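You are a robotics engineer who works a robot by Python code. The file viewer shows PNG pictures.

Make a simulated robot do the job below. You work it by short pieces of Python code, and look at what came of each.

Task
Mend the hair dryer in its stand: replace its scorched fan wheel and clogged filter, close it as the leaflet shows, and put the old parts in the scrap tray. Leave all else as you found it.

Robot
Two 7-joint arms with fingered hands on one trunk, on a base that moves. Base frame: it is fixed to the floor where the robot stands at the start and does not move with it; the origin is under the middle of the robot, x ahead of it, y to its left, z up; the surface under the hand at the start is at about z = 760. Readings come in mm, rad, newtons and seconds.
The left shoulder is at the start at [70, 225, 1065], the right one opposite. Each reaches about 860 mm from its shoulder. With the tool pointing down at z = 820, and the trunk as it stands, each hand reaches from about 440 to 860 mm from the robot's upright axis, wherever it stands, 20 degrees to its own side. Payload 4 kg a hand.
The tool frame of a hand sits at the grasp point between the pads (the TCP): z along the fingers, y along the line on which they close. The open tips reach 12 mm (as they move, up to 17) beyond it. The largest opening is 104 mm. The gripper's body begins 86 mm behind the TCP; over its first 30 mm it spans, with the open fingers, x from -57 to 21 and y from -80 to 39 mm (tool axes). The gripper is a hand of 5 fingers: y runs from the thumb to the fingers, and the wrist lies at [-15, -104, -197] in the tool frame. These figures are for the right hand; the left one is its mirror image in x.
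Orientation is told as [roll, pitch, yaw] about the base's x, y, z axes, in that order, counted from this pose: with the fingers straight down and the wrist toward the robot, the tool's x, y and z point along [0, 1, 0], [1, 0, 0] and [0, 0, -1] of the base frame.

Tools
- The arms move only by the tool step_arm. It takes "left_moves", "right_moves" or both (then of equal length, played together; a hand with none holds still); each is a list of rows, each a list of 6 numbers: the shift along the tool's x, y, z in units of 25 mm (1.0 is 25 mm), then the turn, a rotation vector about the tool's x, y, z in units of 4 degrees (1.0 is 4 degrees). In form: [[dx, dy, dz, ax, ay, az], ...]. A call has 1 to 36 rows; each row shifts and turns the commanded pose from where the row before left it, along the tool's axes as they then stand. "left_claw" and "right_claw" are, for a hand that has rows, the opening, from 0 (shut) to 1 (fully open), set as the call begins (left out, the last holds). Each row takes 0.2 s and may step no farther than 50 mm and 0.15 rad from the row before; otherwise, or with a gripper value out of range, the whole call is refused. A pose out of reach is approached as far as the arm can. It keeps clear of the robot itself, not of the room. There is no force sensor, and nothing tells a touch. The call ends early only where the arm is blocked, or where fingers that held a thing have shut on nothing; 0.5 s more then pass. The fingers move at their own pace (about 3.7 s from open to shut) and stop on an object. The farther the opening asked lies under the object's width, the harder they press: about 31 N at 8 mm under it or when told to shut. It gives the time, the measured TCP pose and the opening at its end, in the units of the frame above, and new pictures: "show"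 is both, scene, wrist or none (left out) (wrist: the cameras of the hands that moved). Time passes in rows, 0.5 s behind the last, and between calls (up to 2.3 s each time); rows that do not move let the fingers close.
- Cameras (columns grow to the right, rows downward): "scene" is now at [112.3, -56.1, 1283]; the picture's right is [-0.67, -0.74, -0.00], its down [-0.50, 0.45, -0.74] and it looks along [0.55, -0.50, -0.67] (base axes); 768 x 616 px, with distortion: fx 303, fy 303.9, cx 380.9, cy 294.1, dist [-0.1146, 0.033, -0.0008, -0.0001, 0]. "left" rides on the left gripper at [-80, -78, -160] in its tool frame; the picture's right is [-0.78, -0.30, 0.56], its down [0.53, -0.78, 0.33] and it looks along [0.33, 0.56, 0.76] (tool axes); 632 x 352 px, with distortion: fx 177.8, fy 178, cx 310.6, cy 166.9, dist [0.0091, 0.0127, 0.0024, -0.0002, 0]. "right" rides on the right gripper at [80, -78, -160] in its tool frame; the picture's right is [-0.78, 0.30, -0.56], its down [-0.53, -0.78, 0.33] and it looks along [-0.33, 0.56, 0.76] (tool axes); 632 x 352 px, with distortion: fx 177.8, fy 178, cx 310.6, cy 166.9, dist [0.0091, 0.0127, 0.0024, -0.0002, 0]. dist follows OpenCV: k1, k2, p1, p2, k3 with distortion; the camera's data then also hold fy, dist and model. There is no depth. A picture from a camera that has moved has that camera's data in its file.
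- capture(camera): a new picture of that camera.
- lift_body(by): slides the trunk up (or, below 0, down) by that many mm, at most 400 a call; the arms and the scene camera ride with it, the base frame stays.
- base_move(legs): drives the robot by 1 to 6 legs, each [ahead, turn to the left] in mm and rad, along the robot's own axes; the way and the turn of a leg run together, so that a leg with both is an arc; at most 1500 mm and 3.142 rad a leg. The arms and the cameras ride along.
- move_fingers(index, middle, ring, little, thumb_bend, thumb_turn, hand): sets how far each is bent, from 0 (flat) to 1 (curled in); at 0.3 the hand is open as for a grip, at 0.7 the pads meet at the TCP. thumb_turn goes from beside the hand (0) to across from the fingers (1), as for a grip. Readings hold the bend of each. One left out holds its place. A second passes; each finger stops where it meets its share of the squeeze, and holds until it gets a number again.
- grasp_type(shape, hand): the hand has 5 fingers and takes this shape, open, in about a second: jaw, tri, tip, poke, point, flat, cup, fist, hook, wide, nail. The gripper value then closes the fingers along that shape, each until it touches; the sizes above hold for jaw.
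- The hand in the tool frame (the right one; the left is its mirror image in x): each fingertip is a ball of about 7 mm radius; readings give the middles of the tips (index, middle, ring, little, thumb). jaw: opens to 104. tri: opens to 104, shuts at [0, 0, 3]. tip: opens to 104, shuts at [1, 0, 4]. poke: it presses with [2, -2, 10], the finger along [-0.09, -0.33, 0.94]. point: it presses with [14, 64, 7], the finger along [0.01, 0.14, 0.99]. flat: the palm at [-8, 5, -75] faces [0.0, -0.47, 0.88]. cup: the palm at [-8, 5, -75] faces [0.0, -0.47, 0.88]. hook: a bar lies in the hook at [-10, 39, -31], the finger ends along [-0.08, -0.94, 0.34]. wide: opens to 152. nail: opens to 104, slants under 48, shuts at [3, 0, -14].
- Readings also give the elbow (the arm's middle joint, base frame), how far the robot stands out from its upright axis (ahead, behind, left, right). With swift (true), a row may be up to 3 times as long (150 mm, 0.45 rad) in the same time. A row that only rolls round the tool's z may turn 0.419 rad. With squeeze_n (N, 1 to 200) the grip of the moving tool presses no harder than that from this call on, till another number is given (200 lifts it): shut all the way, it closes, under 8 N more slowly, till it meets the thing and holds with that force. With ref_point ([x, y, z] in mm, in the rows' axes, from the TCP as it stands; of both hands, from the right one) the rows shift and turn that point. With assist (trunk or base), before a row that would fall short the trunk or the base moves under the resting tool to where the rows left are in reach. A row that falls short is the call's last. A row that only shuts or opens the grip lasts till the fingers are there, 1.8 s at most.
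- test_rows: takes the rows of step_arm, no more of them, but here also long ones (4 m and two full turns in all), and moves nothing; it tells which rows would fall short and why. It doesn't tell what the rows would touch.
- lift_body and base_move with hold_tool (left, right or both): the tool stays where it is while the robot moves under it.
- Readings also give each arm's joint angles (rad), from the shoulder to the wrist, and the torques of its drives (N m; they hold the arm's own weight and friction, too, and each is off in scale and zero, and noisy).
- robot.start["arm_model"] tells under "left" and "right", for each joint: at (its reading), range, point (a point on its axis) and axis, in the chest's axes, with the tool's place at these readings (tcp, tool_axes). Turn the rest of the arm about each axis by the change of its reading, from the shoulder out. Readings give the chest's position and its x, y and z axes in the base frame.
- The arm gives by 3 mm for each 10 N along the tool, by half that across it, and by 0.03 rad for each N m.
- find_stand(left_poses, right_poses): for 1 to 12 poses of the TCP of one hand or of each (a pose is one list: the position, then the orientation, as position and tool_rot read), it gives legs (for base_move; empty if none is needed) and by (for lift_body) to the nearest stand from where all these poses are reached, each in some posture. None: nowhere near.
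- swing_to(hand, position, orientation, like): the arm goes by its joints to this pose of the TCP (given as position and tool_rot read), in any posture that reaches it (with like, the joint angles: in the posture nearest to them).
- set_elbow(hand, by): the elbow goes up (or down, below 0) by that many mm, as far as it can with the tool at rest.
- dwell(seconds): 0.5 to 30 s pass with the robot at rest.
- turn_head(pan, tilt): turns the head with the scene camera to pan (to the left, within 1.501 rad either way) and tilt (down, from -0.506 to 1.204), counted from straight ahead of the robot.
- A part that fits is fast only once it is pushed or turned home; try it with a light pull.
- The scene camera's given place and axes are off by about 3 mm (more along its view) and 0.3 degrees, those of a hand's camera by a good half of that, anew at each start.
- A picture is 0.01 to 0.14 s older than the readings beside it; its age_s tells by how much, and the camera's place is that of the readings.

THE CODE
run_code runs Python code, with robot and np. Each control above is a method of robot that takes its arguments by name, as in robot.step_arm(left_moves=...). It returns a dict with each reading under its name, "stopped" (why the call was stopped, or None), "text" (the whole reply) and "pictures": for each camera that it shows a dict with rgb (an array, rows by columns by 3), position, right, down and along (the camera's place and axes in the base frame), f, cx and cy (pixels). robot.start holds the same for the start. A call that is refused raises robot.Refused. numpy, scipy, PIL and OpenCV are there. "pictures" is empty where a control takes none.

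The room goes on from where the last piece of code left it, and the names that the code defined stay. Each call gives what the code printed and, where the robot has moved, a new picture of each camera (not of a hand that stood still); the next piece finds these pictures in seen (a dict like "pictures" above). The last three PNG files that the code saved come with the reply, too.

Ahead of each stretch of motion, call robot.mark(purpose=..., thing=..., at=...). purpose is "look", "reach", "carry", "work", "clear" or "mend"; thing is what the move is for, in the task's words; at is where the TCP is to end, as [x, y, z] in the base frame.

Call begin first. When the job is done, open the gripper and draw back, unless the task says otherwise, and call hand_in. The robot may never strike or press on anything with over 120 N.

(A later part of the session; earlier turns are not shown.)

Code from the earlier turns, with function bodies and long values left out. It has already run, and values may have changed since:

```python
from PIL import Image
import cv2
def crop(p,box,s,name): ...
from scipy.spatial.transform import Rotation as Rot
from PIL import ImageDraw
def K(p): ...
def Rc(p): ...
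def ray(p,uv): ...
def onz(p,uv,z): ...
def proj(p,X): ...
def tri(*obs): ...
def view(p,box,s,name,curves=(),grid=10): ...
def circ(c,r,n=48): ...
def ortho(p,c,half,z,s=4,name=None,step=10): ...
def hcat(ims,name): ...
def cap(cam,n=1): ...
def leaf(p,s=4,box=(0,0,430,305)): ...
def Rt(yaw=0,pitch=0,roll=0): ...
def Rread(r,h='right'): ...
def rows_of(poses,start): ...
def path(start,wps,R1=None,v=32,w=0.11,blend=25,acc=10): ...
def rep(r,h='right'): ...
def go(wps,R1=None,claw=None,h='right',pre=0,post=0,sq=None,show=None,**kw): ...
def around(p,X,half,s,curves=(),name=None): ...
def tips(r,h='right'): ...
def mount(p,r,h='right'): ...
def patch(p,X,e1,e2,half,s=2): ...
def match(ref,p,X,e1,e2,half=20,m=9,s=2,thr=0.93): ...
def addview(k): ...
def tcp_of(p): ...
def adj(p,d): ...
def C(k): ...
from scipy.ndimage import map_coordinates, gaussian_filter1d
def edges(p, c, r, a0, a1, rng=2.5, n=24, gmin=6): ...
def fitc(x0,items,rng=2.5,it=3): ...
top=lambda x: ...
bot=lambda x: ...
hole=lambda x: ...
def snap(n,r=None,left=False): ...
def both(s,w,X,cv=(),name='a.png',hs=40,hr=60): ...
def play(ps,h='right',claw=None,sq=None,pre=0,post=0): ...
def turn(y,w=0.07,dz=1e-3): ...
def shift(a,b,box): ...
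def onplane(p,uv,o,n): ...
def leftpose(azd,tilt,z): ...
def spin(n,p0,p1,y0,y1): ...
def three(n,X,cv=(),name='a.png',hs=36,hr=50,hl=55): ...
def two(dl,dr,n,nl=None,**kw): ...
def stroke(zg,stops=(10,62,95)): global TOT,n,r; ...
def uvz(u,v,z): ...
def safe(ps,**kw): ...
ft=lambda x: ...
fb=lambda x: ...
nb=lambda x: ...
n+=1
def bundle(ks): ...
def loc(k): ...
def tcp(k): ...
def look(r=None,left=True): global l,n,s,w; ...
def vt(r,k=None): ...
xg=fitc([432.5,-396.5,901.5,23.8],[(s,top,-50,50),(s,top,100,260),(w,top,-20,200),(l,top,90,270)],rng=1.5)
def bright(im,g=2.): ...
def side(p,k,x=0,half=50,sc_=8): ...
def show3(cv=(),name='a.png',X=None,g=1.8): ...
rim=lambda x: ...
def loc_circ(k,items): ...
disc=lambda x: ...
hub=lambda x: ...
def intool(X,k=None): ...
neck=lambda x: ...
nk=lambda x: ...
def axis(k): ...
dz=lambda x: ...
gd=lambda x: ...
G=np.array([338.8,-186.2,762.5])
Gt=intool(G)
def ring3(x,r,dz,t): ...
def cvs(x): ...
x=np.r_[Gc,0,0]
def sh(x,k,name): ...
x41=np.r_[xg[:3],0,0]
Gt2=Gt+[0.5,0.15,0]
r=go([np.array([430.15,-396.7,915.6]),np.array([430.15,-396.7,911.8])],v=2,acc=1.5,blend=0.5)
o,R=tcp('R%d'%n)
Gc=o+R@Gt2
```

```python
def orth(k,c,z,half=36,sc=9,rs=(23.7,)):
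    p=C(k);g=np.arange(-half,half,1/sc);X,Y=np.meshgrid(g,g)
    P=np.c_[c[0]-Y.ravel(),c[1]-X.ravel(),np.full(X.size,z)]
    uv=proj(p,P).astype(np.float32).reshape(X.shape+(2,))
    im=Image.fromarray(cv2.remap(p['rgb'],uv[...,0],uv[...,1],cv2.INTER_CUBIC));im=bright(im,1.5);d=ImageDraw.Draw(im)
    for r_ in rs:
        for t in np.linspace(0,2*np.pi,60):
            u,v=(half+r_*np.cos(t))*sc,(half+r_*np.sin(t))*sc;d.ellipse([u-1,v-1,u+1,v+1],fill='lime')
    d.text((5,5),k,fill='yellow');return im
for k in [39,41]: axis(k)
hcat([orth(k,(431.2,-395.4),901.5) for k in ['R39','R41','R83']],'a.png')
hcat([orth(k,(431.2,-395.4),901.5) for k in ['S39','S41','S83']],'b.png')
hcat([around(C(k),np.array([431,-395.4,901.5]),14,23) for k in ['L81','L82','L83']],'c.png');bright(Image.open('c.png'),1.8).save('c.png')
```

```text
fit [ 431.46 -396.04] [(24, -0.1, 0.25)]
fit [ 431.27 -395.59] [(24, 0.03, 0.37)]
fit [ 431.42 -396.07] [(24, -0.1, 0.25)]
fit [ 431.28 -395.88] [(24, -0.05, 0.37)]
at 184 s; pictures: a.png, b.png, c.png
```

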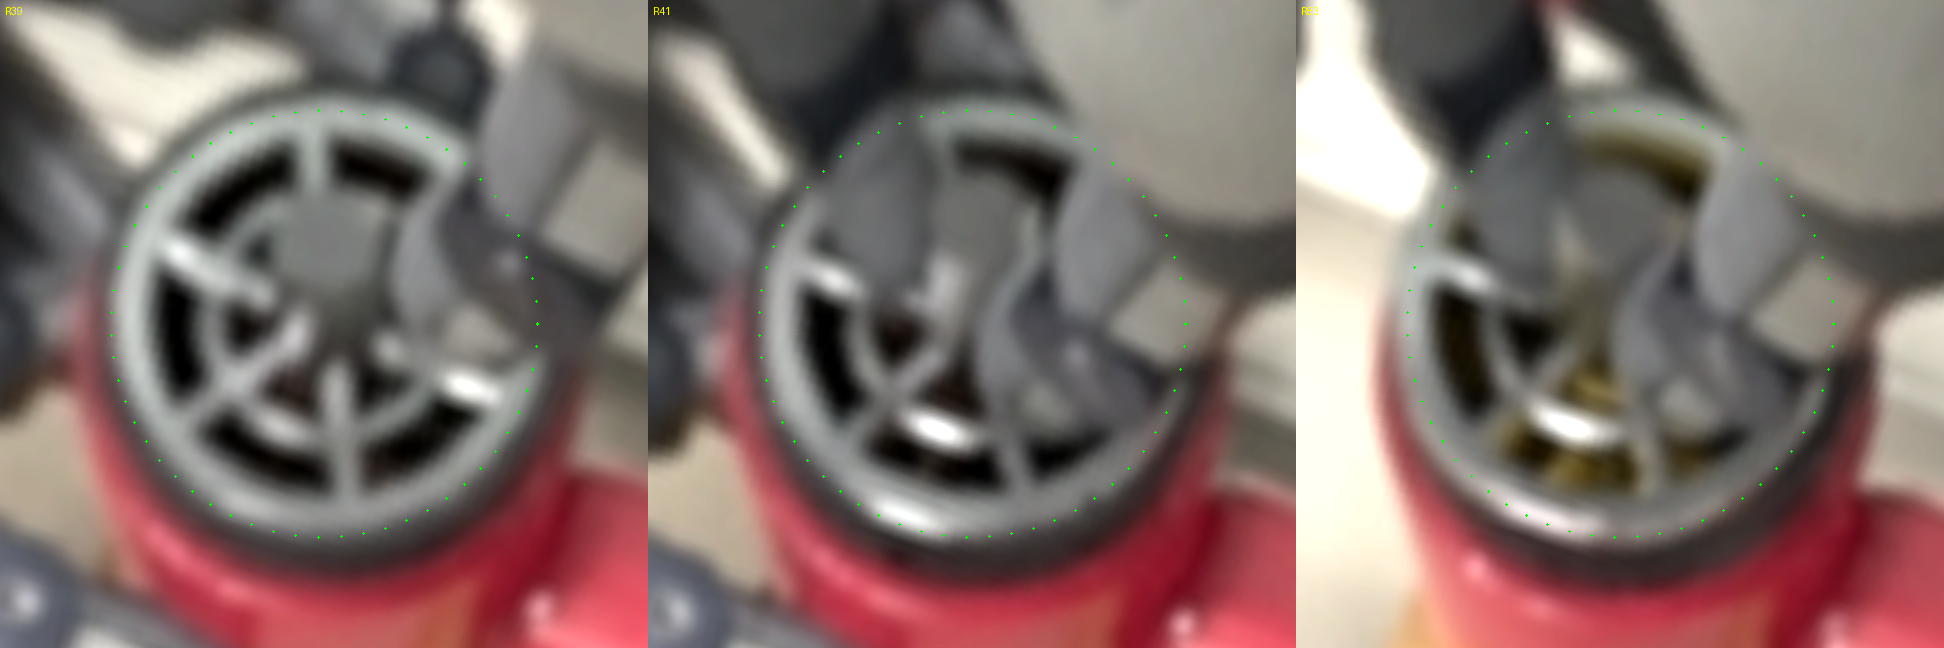

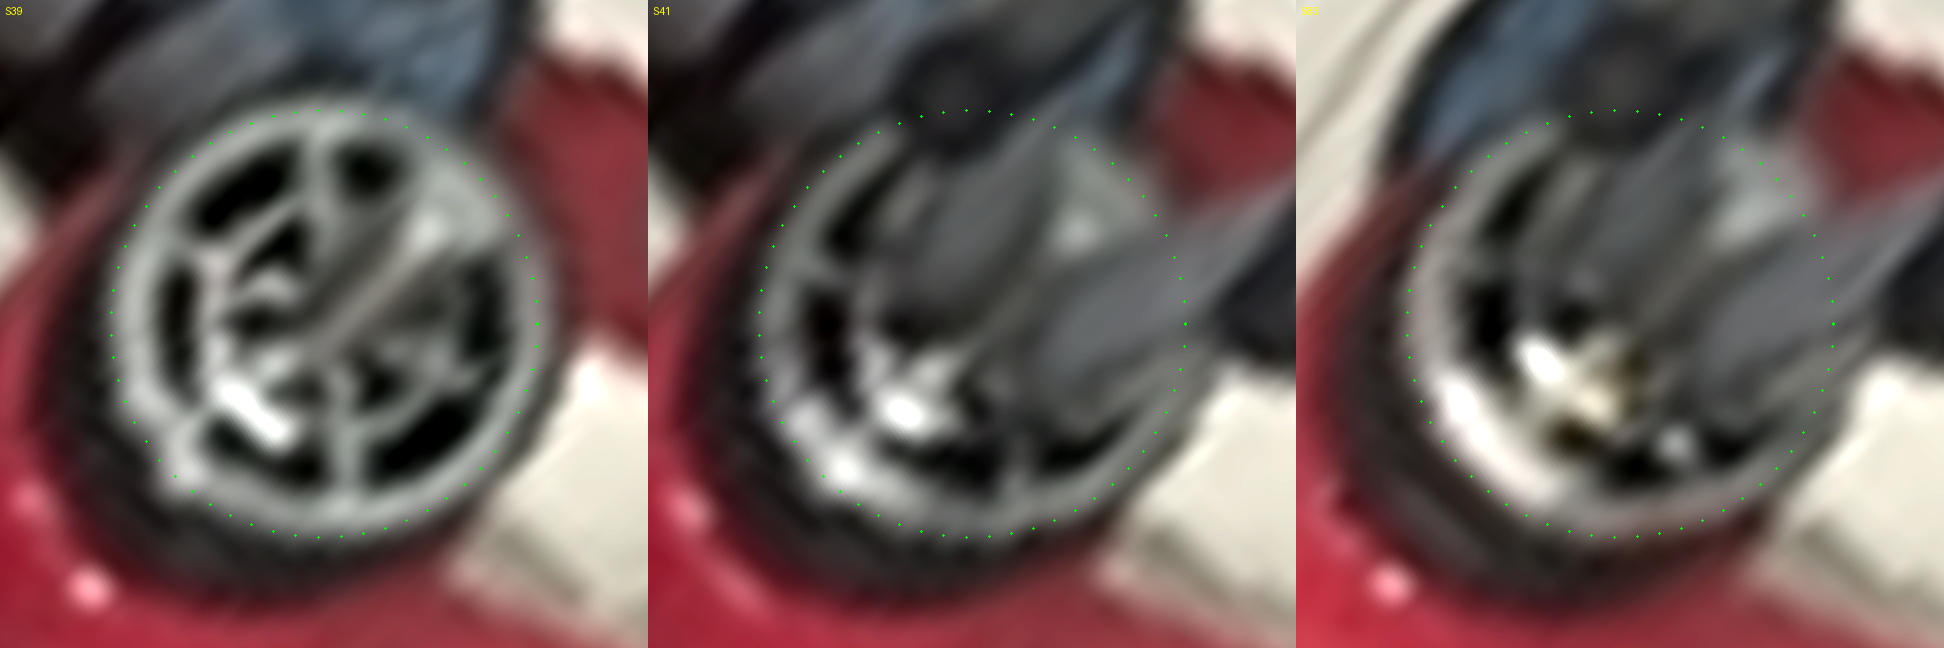

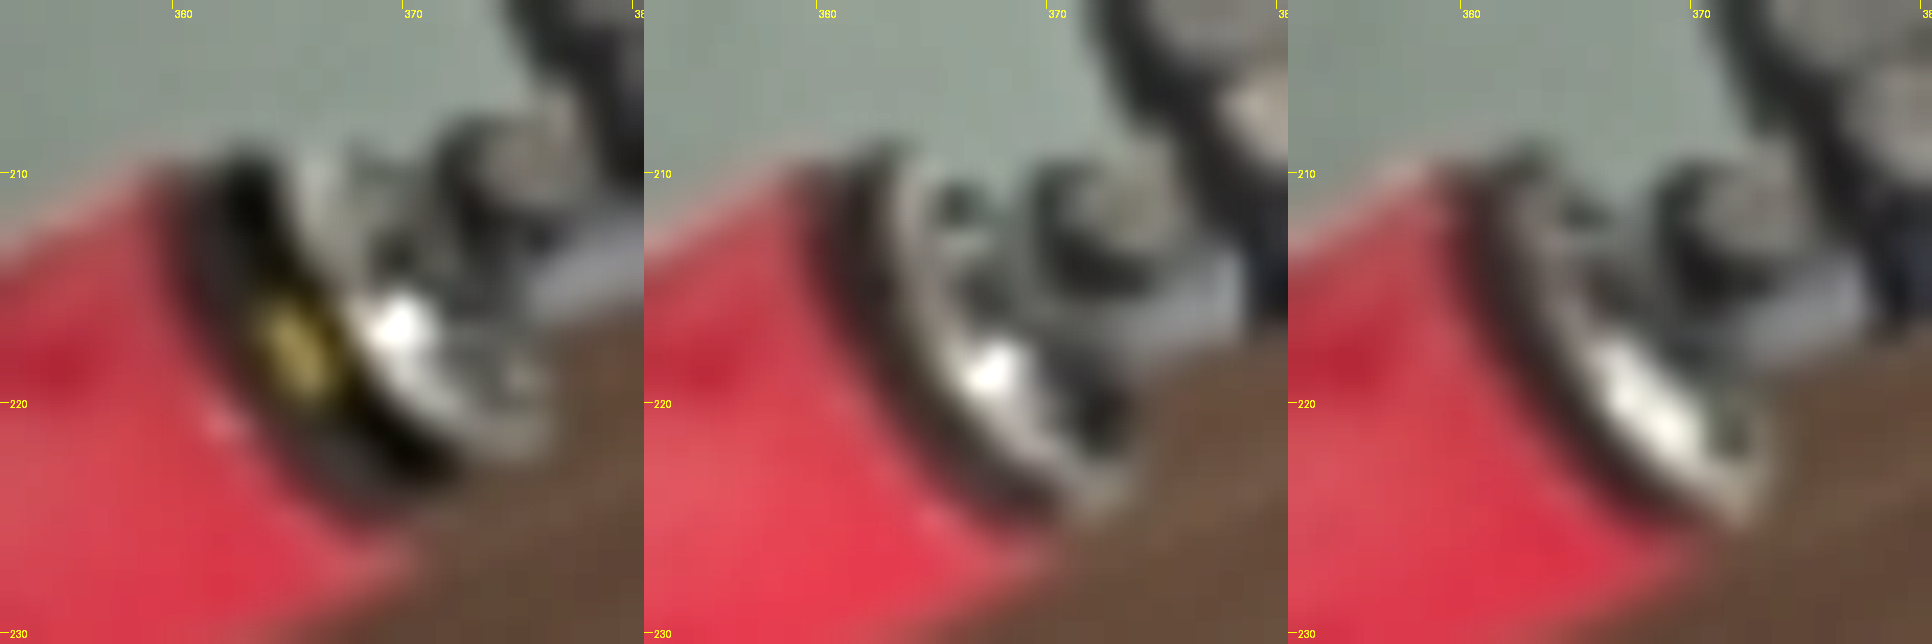

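```python
R45=Rt(45)
ps=[(np.array(p),R45) for p in [(430.1,-396.9,914.4),(429.9,-397.9,914.6),(429.9,-398.0,913.5),(429.9,-398.0,912.2),(429.9,-398.0,911.3)]]
r=play(ps)
look(r)
o,R=tcp('R%d'%n);Gc=o+R@Gt2;print(Gc)
a=axis(n)
hcat([orth(k,(431.2,-395.4),901.5) for k in ['R41','R83','R%d'%n]],'a.png')
hcat([orth(k,(431.2,-395.4),901.5) for k in ['S41','S83','S%d'%n]],'b.png')
hcat([around(C(k),np.array([431,-395.4,901.5]),14,23) for k in ['L82','L83','L%d'%n]],'c.png');bright(Image.open('c.png'),1.8).save('c.png')
```

```text
5 rows
t 184.8 stop None pos [ 430.1 -397.5  914.1] err [0.2 0.5 2.8] roterr deg [ 0.33 -0.24  0.44] w 8.7
 tips [[1.8, 9.2, 4.0], [-9.4, -2.3, -58.5], [-25.4, -3.6, -65.2], [-37.4, -5.9, -70.3], [1.9, -12.5, 2.1]] bend [0.68, 1.0, 1.0, 1.0, 0.66, 1.0]
 q [1.255, 1.644, -1.127, 1.937, 1.963, -1.114, -0.55] tq [3.46, 3.52, 4.64, -0.13, -0.04, 0.25, 0.0] elbow [66.9, -554.6, 1074.6] chest [-0.9, 0.7, 1064.6]
settled tcp [ 430.14 -396.73  915.74] err [0.24 1.27 4.44] rot [ 0.37 -0.08  0.41]
n 84 true tcp [ 430.71 -396.56  914.73] err [0.81 1.44 3.43] rot [ 0.35 -0.07  0.41]
[ 430.04 -396.58  902.51]
fit [ 430.36 -396.12] [(24, 0.01, 0.23)]
fit [ 430.17 -395.24] [(19, -0.01, 0.33)]
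at 185 s; pictures: scene, a.png, b.png, c.png
```

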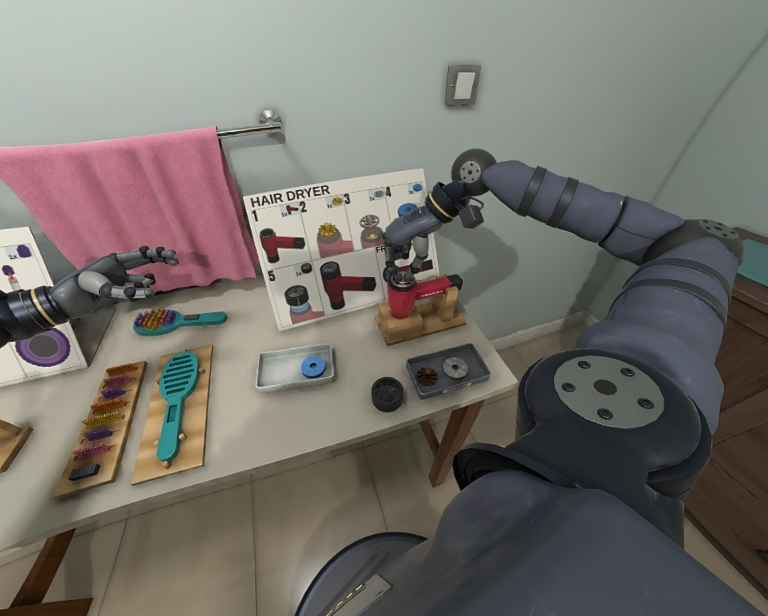

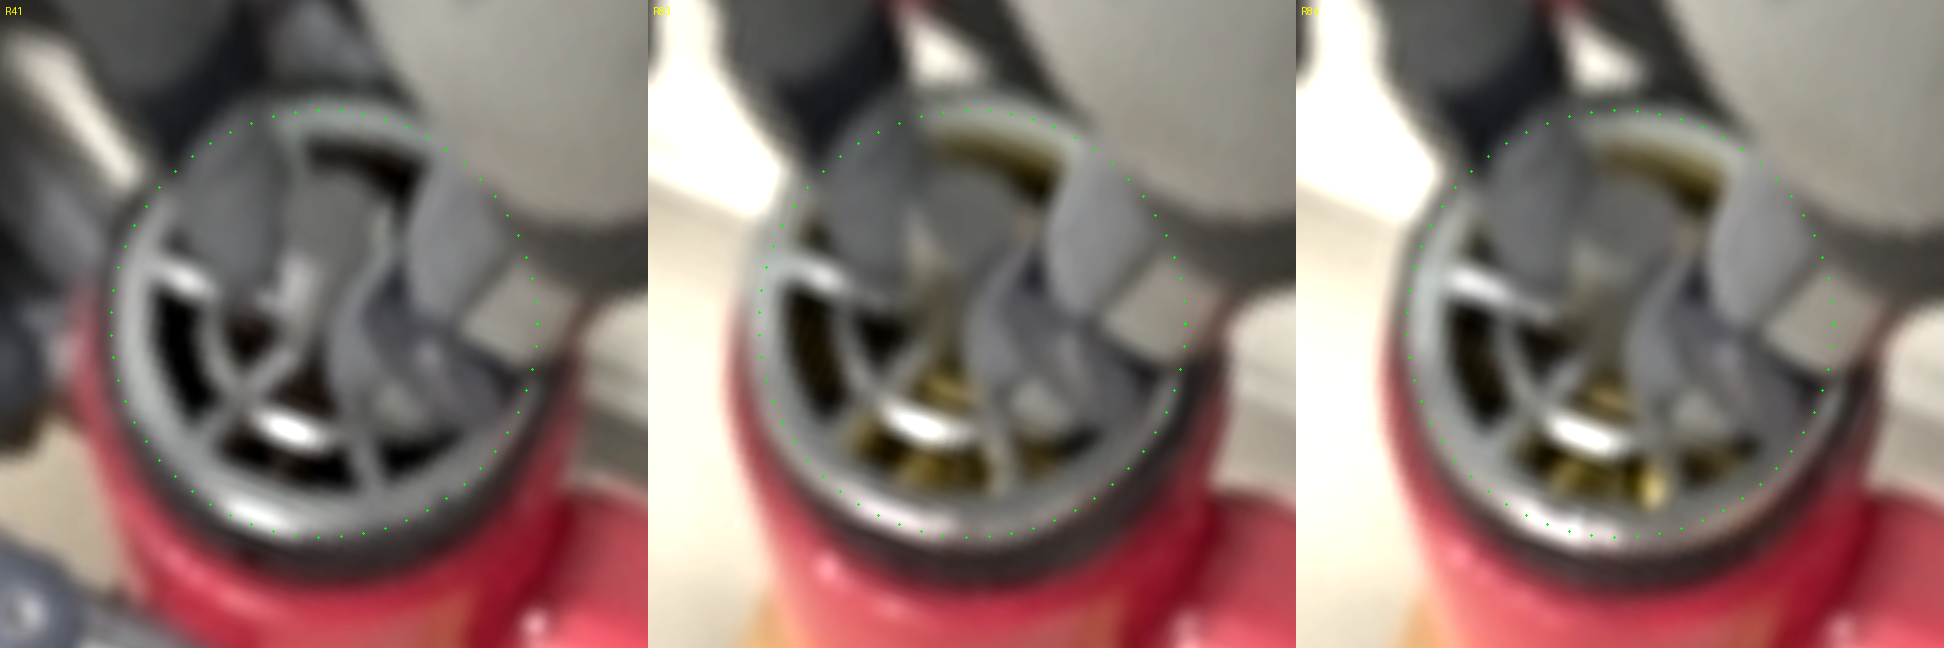

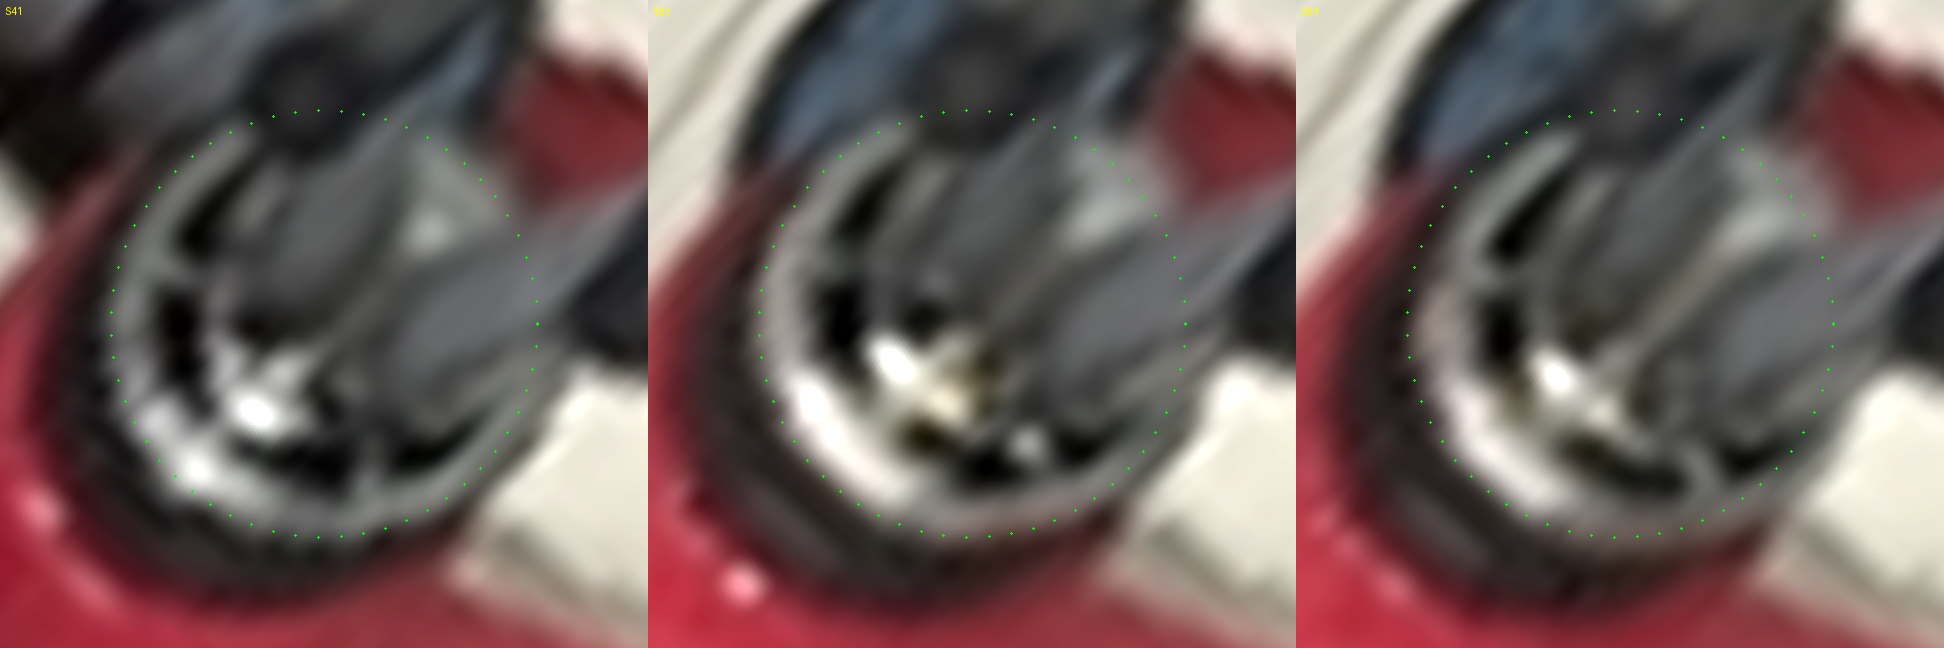

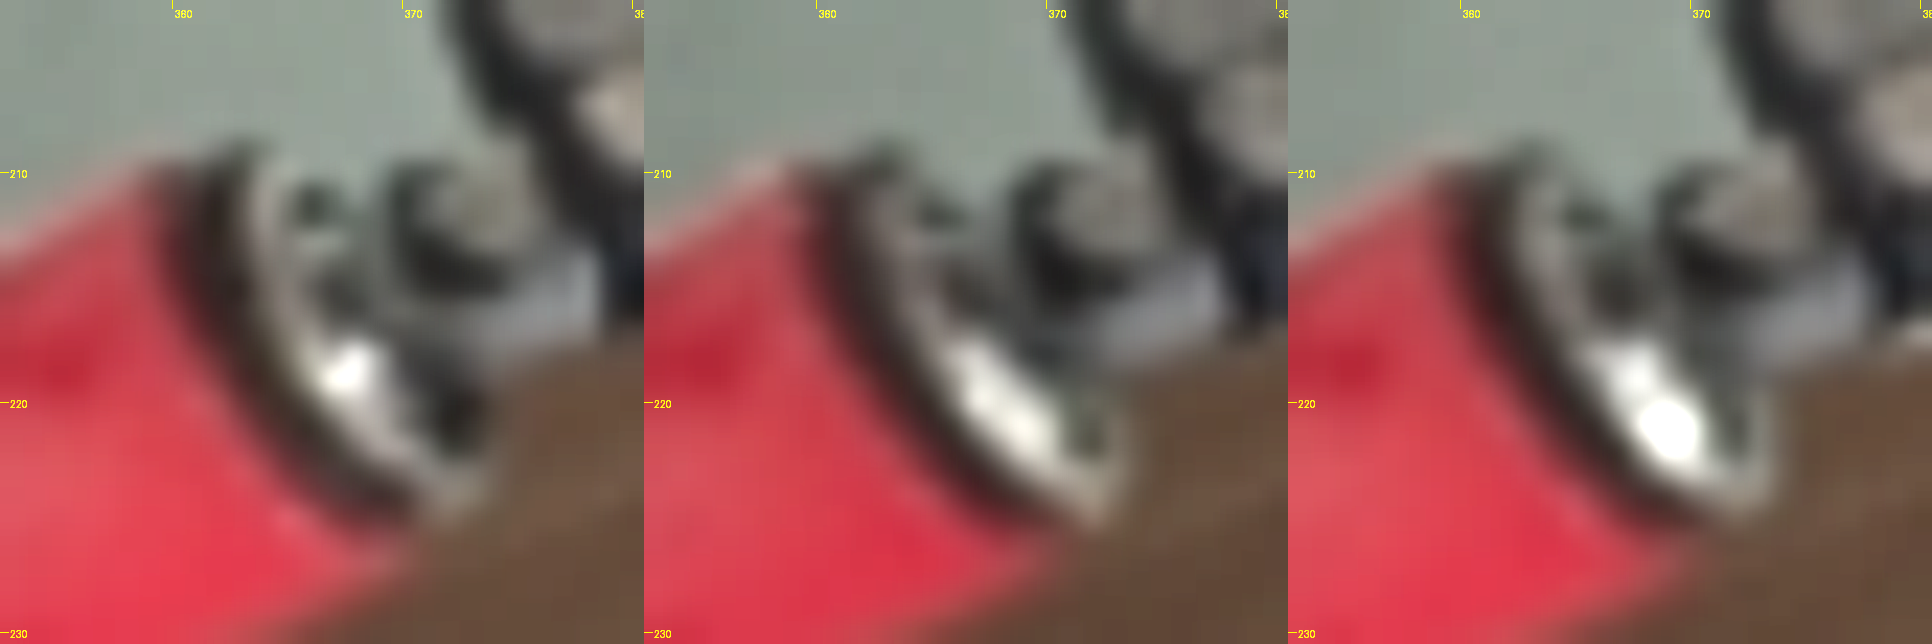

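```python
def prof(k,angs,c=(431.2,-395.4),z=901.5):
    p=C(k);rr=np.arange(19,36,.05);out=[]
    for a in angs:
        v=0
        for da in np.linspace(-6,6,7):
            t=np.radians(a+da);uv=proj(p,np.c_[c[0]+rr*np.cos(t),c[1]+rr*np.sin(t),np.full(len(rr),z)]).astype(np.float32)
            v=v+cv2.remap(p['rgb'].astype(np.float32),uv[None,:,0],uv[None,:,1],cv2.INTER_CUBIC)[0]/7
        g=gaussian_filter1d(v[:,1],8,order=1);red=gaussian_filter1d(v[:,0],8,order=1)
        m=(rr>21.5)&(rr<27);e1=rr[m][g[m].argmin()];m=(rr>e1+.5)&(rr<35.5);e2=rr[m][red[m].argmax()]
        out.append((e1,e2))
    return np.array(out)
angs=np.arange(120,241,15);print(angs)
for k in ['R39','R41','R83','R84']:
    o=prof(k,angs);print(k,'\n',o[:,0],'\n',o[:,1],'\n',o[:,1]-o[:,0])
angs=np.arange(75,196,15);print(angs)
for k in ['S39','S41','S83','S84']:
    o=prof(k,angs);print(k,'\n',o[:,0],'\n',o[:,1],'\n',o[:,1]-o[:,0])
```

```text
[120 135 150 165 180 195 210 225 240]
R39 
 [22.85 23.   23.55 23.35 23.45 23.2  23.35 23.75 24.05] 
 [26.25 27.45 28.45 29.1  28.8  28.75 28.7  28.45 28.15] 
 [3.4  4.45 4.9  5.75 5.35 5.55 5.35 4.7  4.1 ]
R41 
 [23.3  23.25 23.85 24.   23.7  23.5  23.8  24.5  24.75] 
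 [26.1  27.35 29.1  29.65 29.65 29.55 29.15 28.6  27.45] 
 [2.8  4.1  5.25 5.65 5.95 6.05 5.35 4.1  2.7 ]
R83 
 [25.55 25.15 24.65 24.4  24.35 24.35 23.75 23.65 24.05] 
 [29.55 27.9  30.   31.1  30.15 29.9  29.4  28.75 30.8 ] 
 [4.   2.75 5.35 6.7  5.8  5.55 5.65 5.1  6.75]
R84 
 [24.45 24.75 24.8  25.1  24.95 25.8  25.9  25.8  25.9 ] 
 [29.05 29.9  29.75 30.7  30.5  30.5  30.15 29.4  31.65] 
 [4.6  5.15 4.95 5.6  5.55 4.7  4.25 3.6  5.75]
[ 75  90 105 120 135 150 165 180 195]
S39 
 [23.75 23.5  23.7  23.25 24.45 23.8  23.4  23.4  23.45] 
 [34.3  31.35 34.1  35.05 35.3  34.95 33.5  31.2  28.35] 
 [10.55  7.85 10.4  11.8  10.85 11.15 10.1   7.8   4.9 ]
S41 
 [23.7  24.05 24.25 24.25 24.3  23.5  23.7  23.9  23.5 ] 
 [34.2  31.3  34.25 35.1  35.25 34.95 33.5  31.35 28.4 ] 
 [10.5   7.25 10.   10.85 10.95 11.45  9.8   7.45  4.9 ]
S83 
 [24.05 24.05 22.75 22.2  22.85 22.95 23.5  23.7  23.6 ] 
 [32.85 34.9  34.9  35.15 35.35 35.15 34.35 32.1  28.05] 
 [ 8.8  10.85 12.15 12.95 12.5  12.2  10.85  8.4   4.45]
S84 
 [21.75 22.7  21.9  21.7  22.8  23.15 22.7  25.25 25.6 ] 
 [31.6  31.   33.65 35.1  35.3  35.2  34.65 32.3  29.6 ] 
 [ 9.85  8.3  11.75 13.4  12.5  12.05 11.95  7.05  4.  ]
at 185 s; pictures: none, as the robot has not moved
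```

```python
ps=[(np.array(p),R45) for p in [(430.0,-398.0,913.5),(430.5,-397.6,913.7),(430.7,-397.5,913.0),(430.6,-397.5,912.0),(430.5,-397.5,911.3)]]
r=play(ps)
look(r)
o,R=tcp('R%d'%n);Gc=o+R@Gt2;print(Gc)
a=axis(n)
hcat([orth(k,(431.2,-395.4),901.5) for k in ['R41','R84','R%d'%n]],'a.png')
hcat([orth(k,(431.2,-395.4),901.5) for k in ['S41','S84','S%d'%n]],'b.png')
hcat([around(C(k),np.array([431,-395.4,901.5]),14,23) for k in ['L83','L84','L%d'%n]],'c.png');bright(Image.open('c.png'),1.8).save('c.png')
```

```text
5 rows
t 186.0 stop None pos [ 430.3 -397.1  914. ] err [-0.2  0.4  2.7] roterr deg [ 0.24 -0.16  0.44] w 9.4
 tips [[1.8, 9.2, 4.0], [-9.4, -2.3, -58.5], [-25.4, -3.6, -65.2], [-37.4, -5.9, -70.3], [1.9, -11.6, 3.5]] bend [0.69, 1.0, 1.0, 1.0, 0.66, 1.0]
 q [1.255, 1.644, -1.127, 1.937, 1.963, -1.114, -0.548] tq [4.16, 3.52, 4.86, -0.19, 0.04, 0.15, -0.03] elbow [66.9, -554.6, 1074.6] chest [-1.0, 0.7, 1064.6]
settled tcp [ 430.33 -396.36  915.63] err [-0.17  1.14  4.33] rot [ 0.34 -0.07  0.43]
n 85 true tcp [ 430.91 -396.25  914.7 ] err [0.41 1.25 3.4 ] rot [ 0.33 -0.06  0.42]
[ 430.24 -396.28  902.48]
fit [ 430.3  -396.27] [(24, 0.0, 0.2)]
fit [ 430.27 -396.14] [(22, -0.0, 0.45)]
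at 186 s; pictures: scene, a.png, b.png, c.png
```

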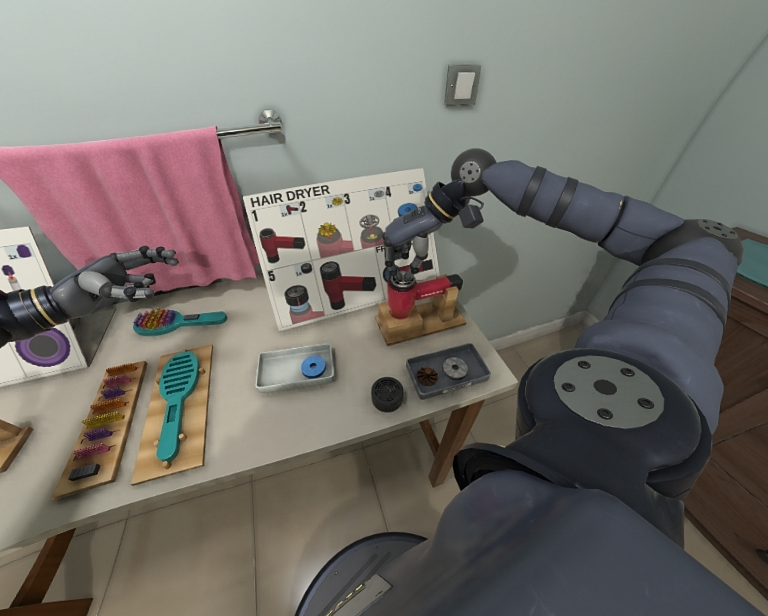

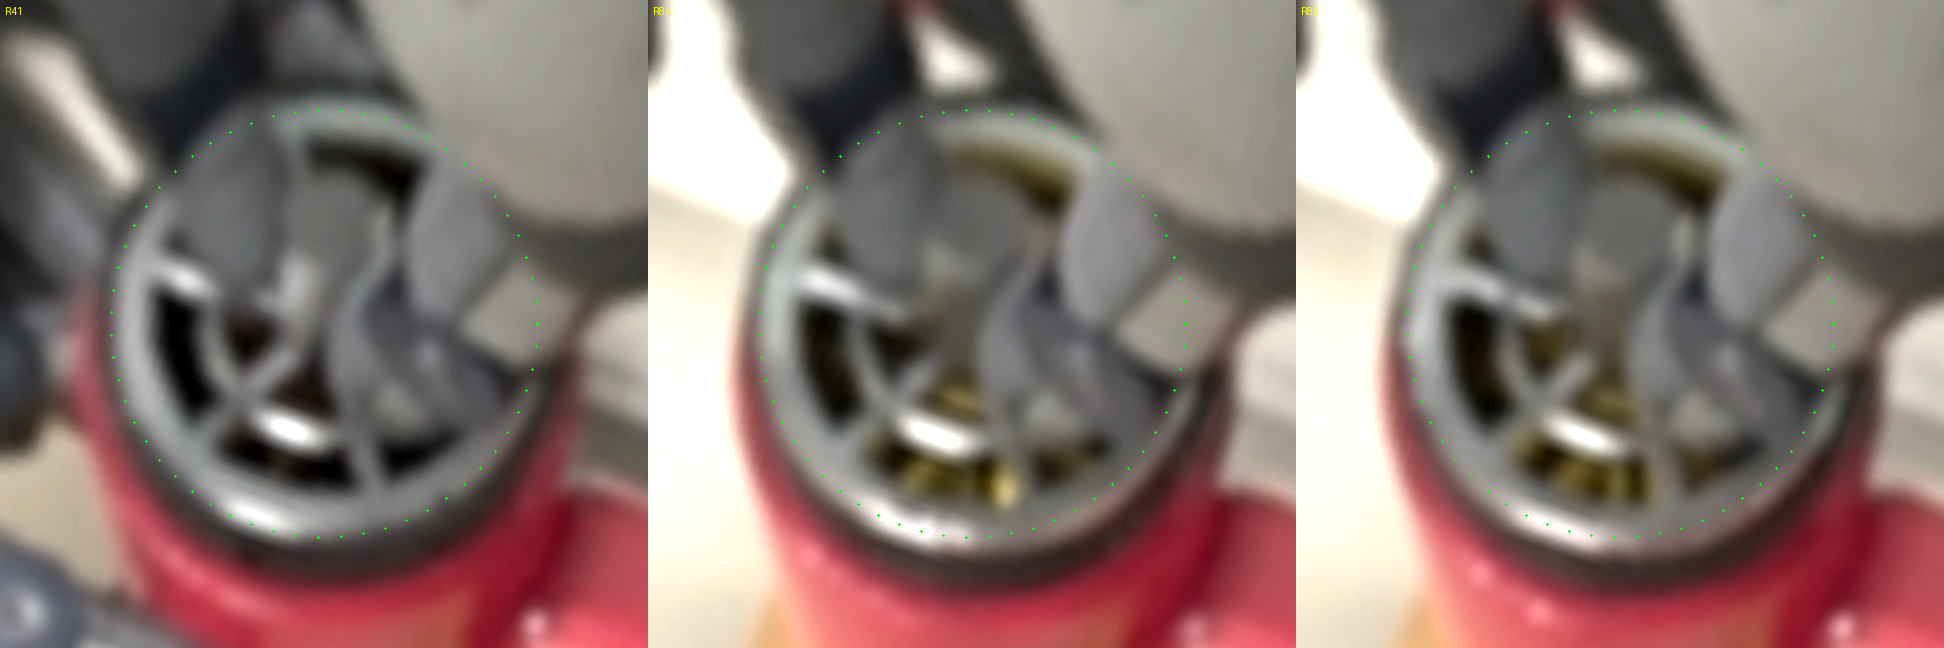

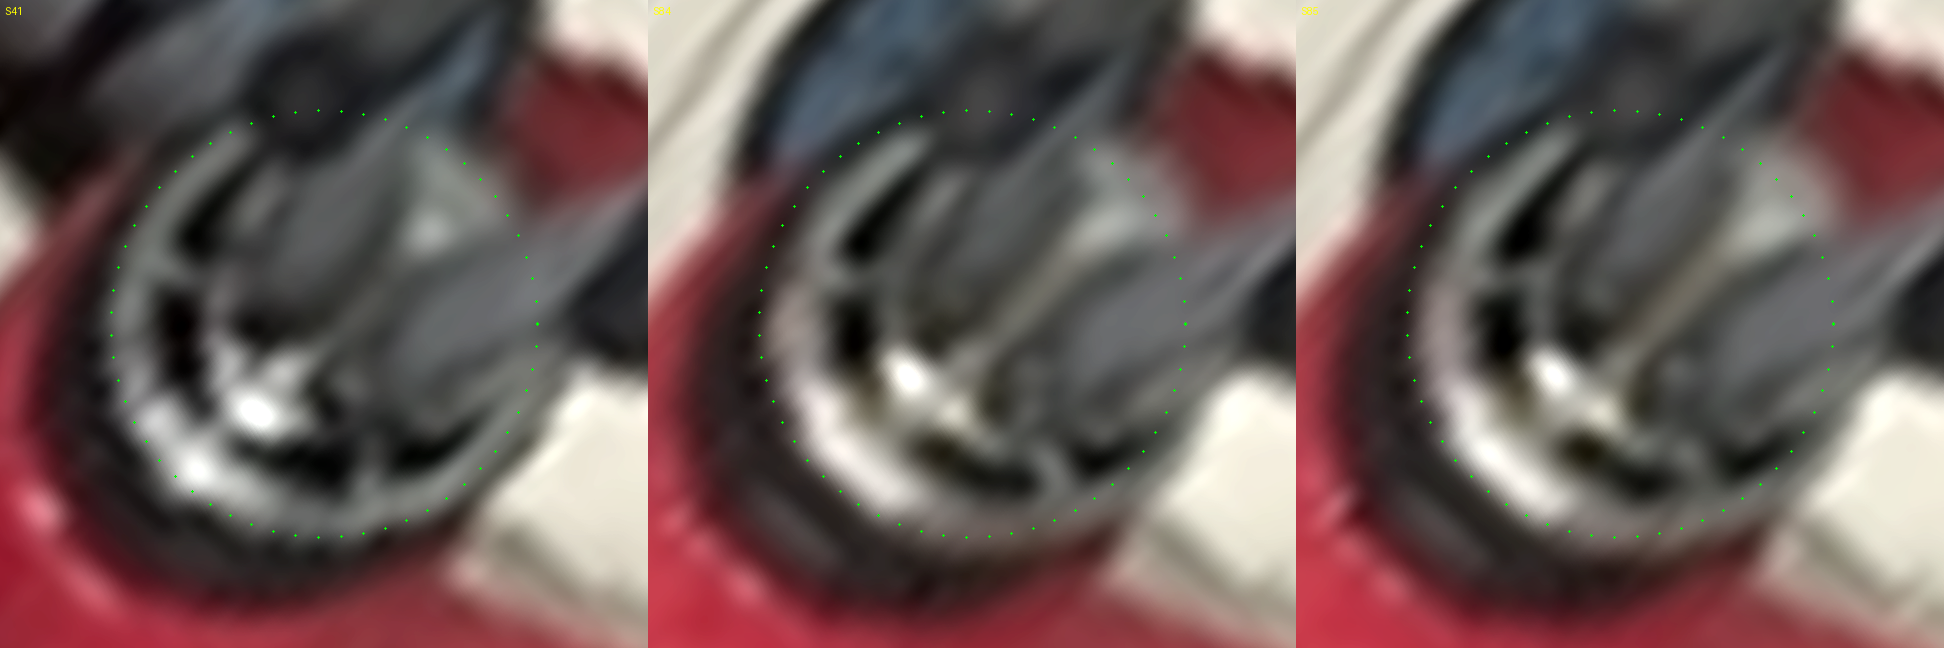

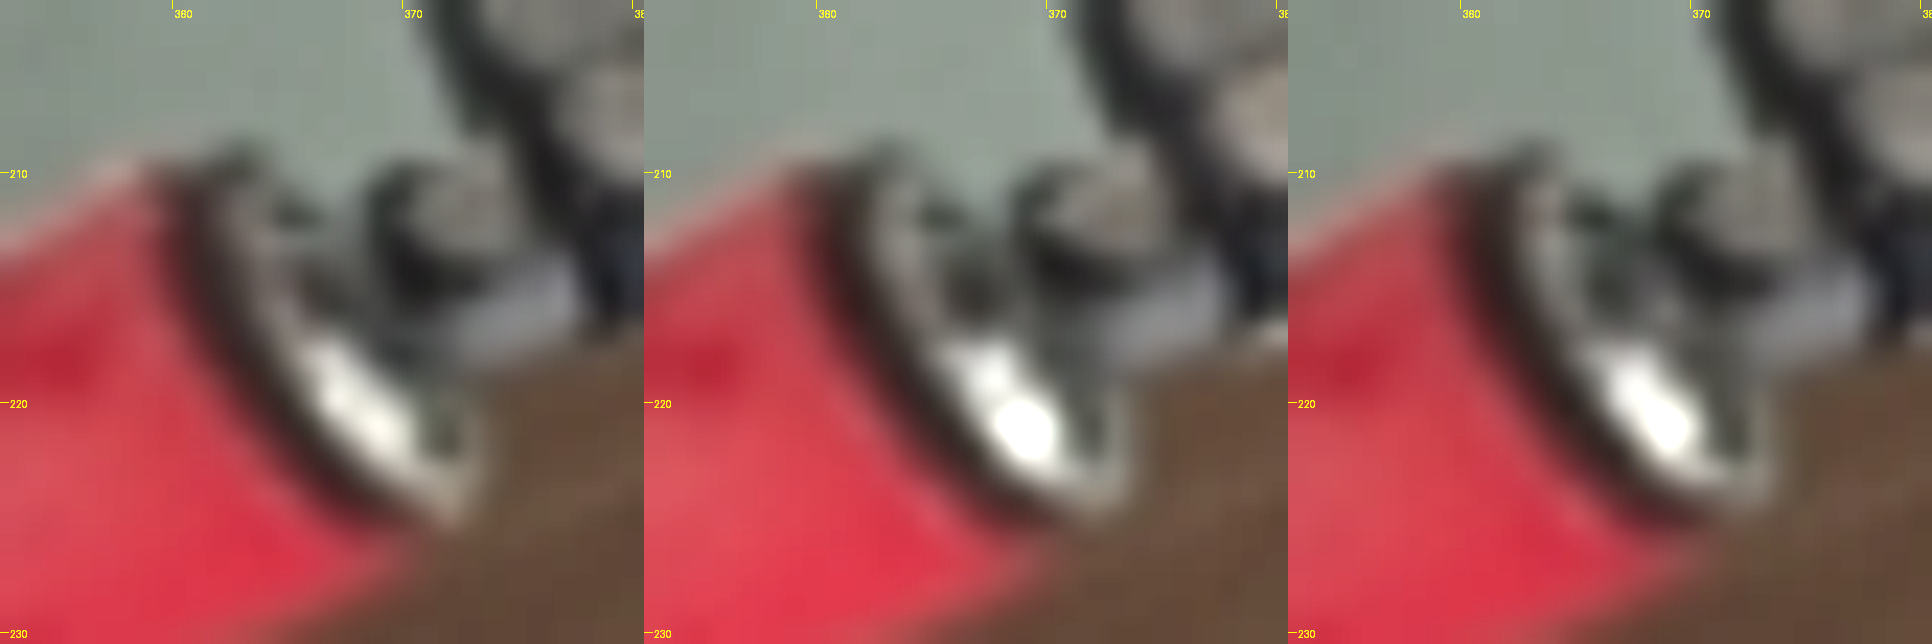

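```python
ps=[(np.array(p),R45) for p in [(430.9,-397.1,912.8),(431.4,-396.5,912.8),(431.7,-396.1,912.4),(431.6,-396.3,911.5),(431.2,-396.7,910.8)]]
r=play(ps)
look(r)
o,R=tcp('R%d'%n);Gc=o+R@Gt2;print(Gc)
a=axis(n)
hcat([orth(k,(431.2,-395.4),901.5) for k in ['R41','R85','R%d'%n]],'a.png')
hcat([orth(k,(431.2,-395.4),901.5) for k in ['S41','S85','S%d'%n]],'b.png')
hcat([around(C(k),np.array([431,-395.4,901.5]),14,23) for k in ['L83','L85','L%d'%n]],'c.png');bright(Image.open('c.png'),1.8).save('c.png')
```

```text
5 rows
t 187.1 stop None pos [ 430.3 -396.4  913.2] err [-0.9  0.3  2.4] roterr deg [ 0.24 -0.16  0.44] w 9.4
 tips [[1.8, 9.2, 4.0], [-9.4, -2.3, -58.5], [-25.4, -3.6, -65.2], [-37.4, -5.9, -70.3], [1.9, -11.6, 3.5]] bend [0.69, 1.0, 1.0, 1.0, 0.66, 1.0]
 q [1.253, 1.639, -1.126, 1.936, 1.958, -1.114, -0.545] tq [4.27, 3.59, 4.59, -0.12, 0.2, 0.4, -0.05] elbow [66.5, -553.4, 1072.6] chest [-1.0, 0.6, 1064.6]
settled tcp [ 430.98 -396.2   912.63] err [-0.22  0.5   1.83] rot [ 0.3  -0.02  0.33]
n 86 true tcp [ 431.92 -395.53  913.8 ] err [0.72 1.17 3.  ] rot [ 0.25 -0.08  0.36]
[ 431.25 -395.57  901.58]
fit [ 430.54 -395.56] [(24, -0.01, 0.23)]
fit [ 430.13 -395.55] [(22, 0.2, 0.43)]
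at 187 s; pictures: scene, a.png, b.png, c.png
```

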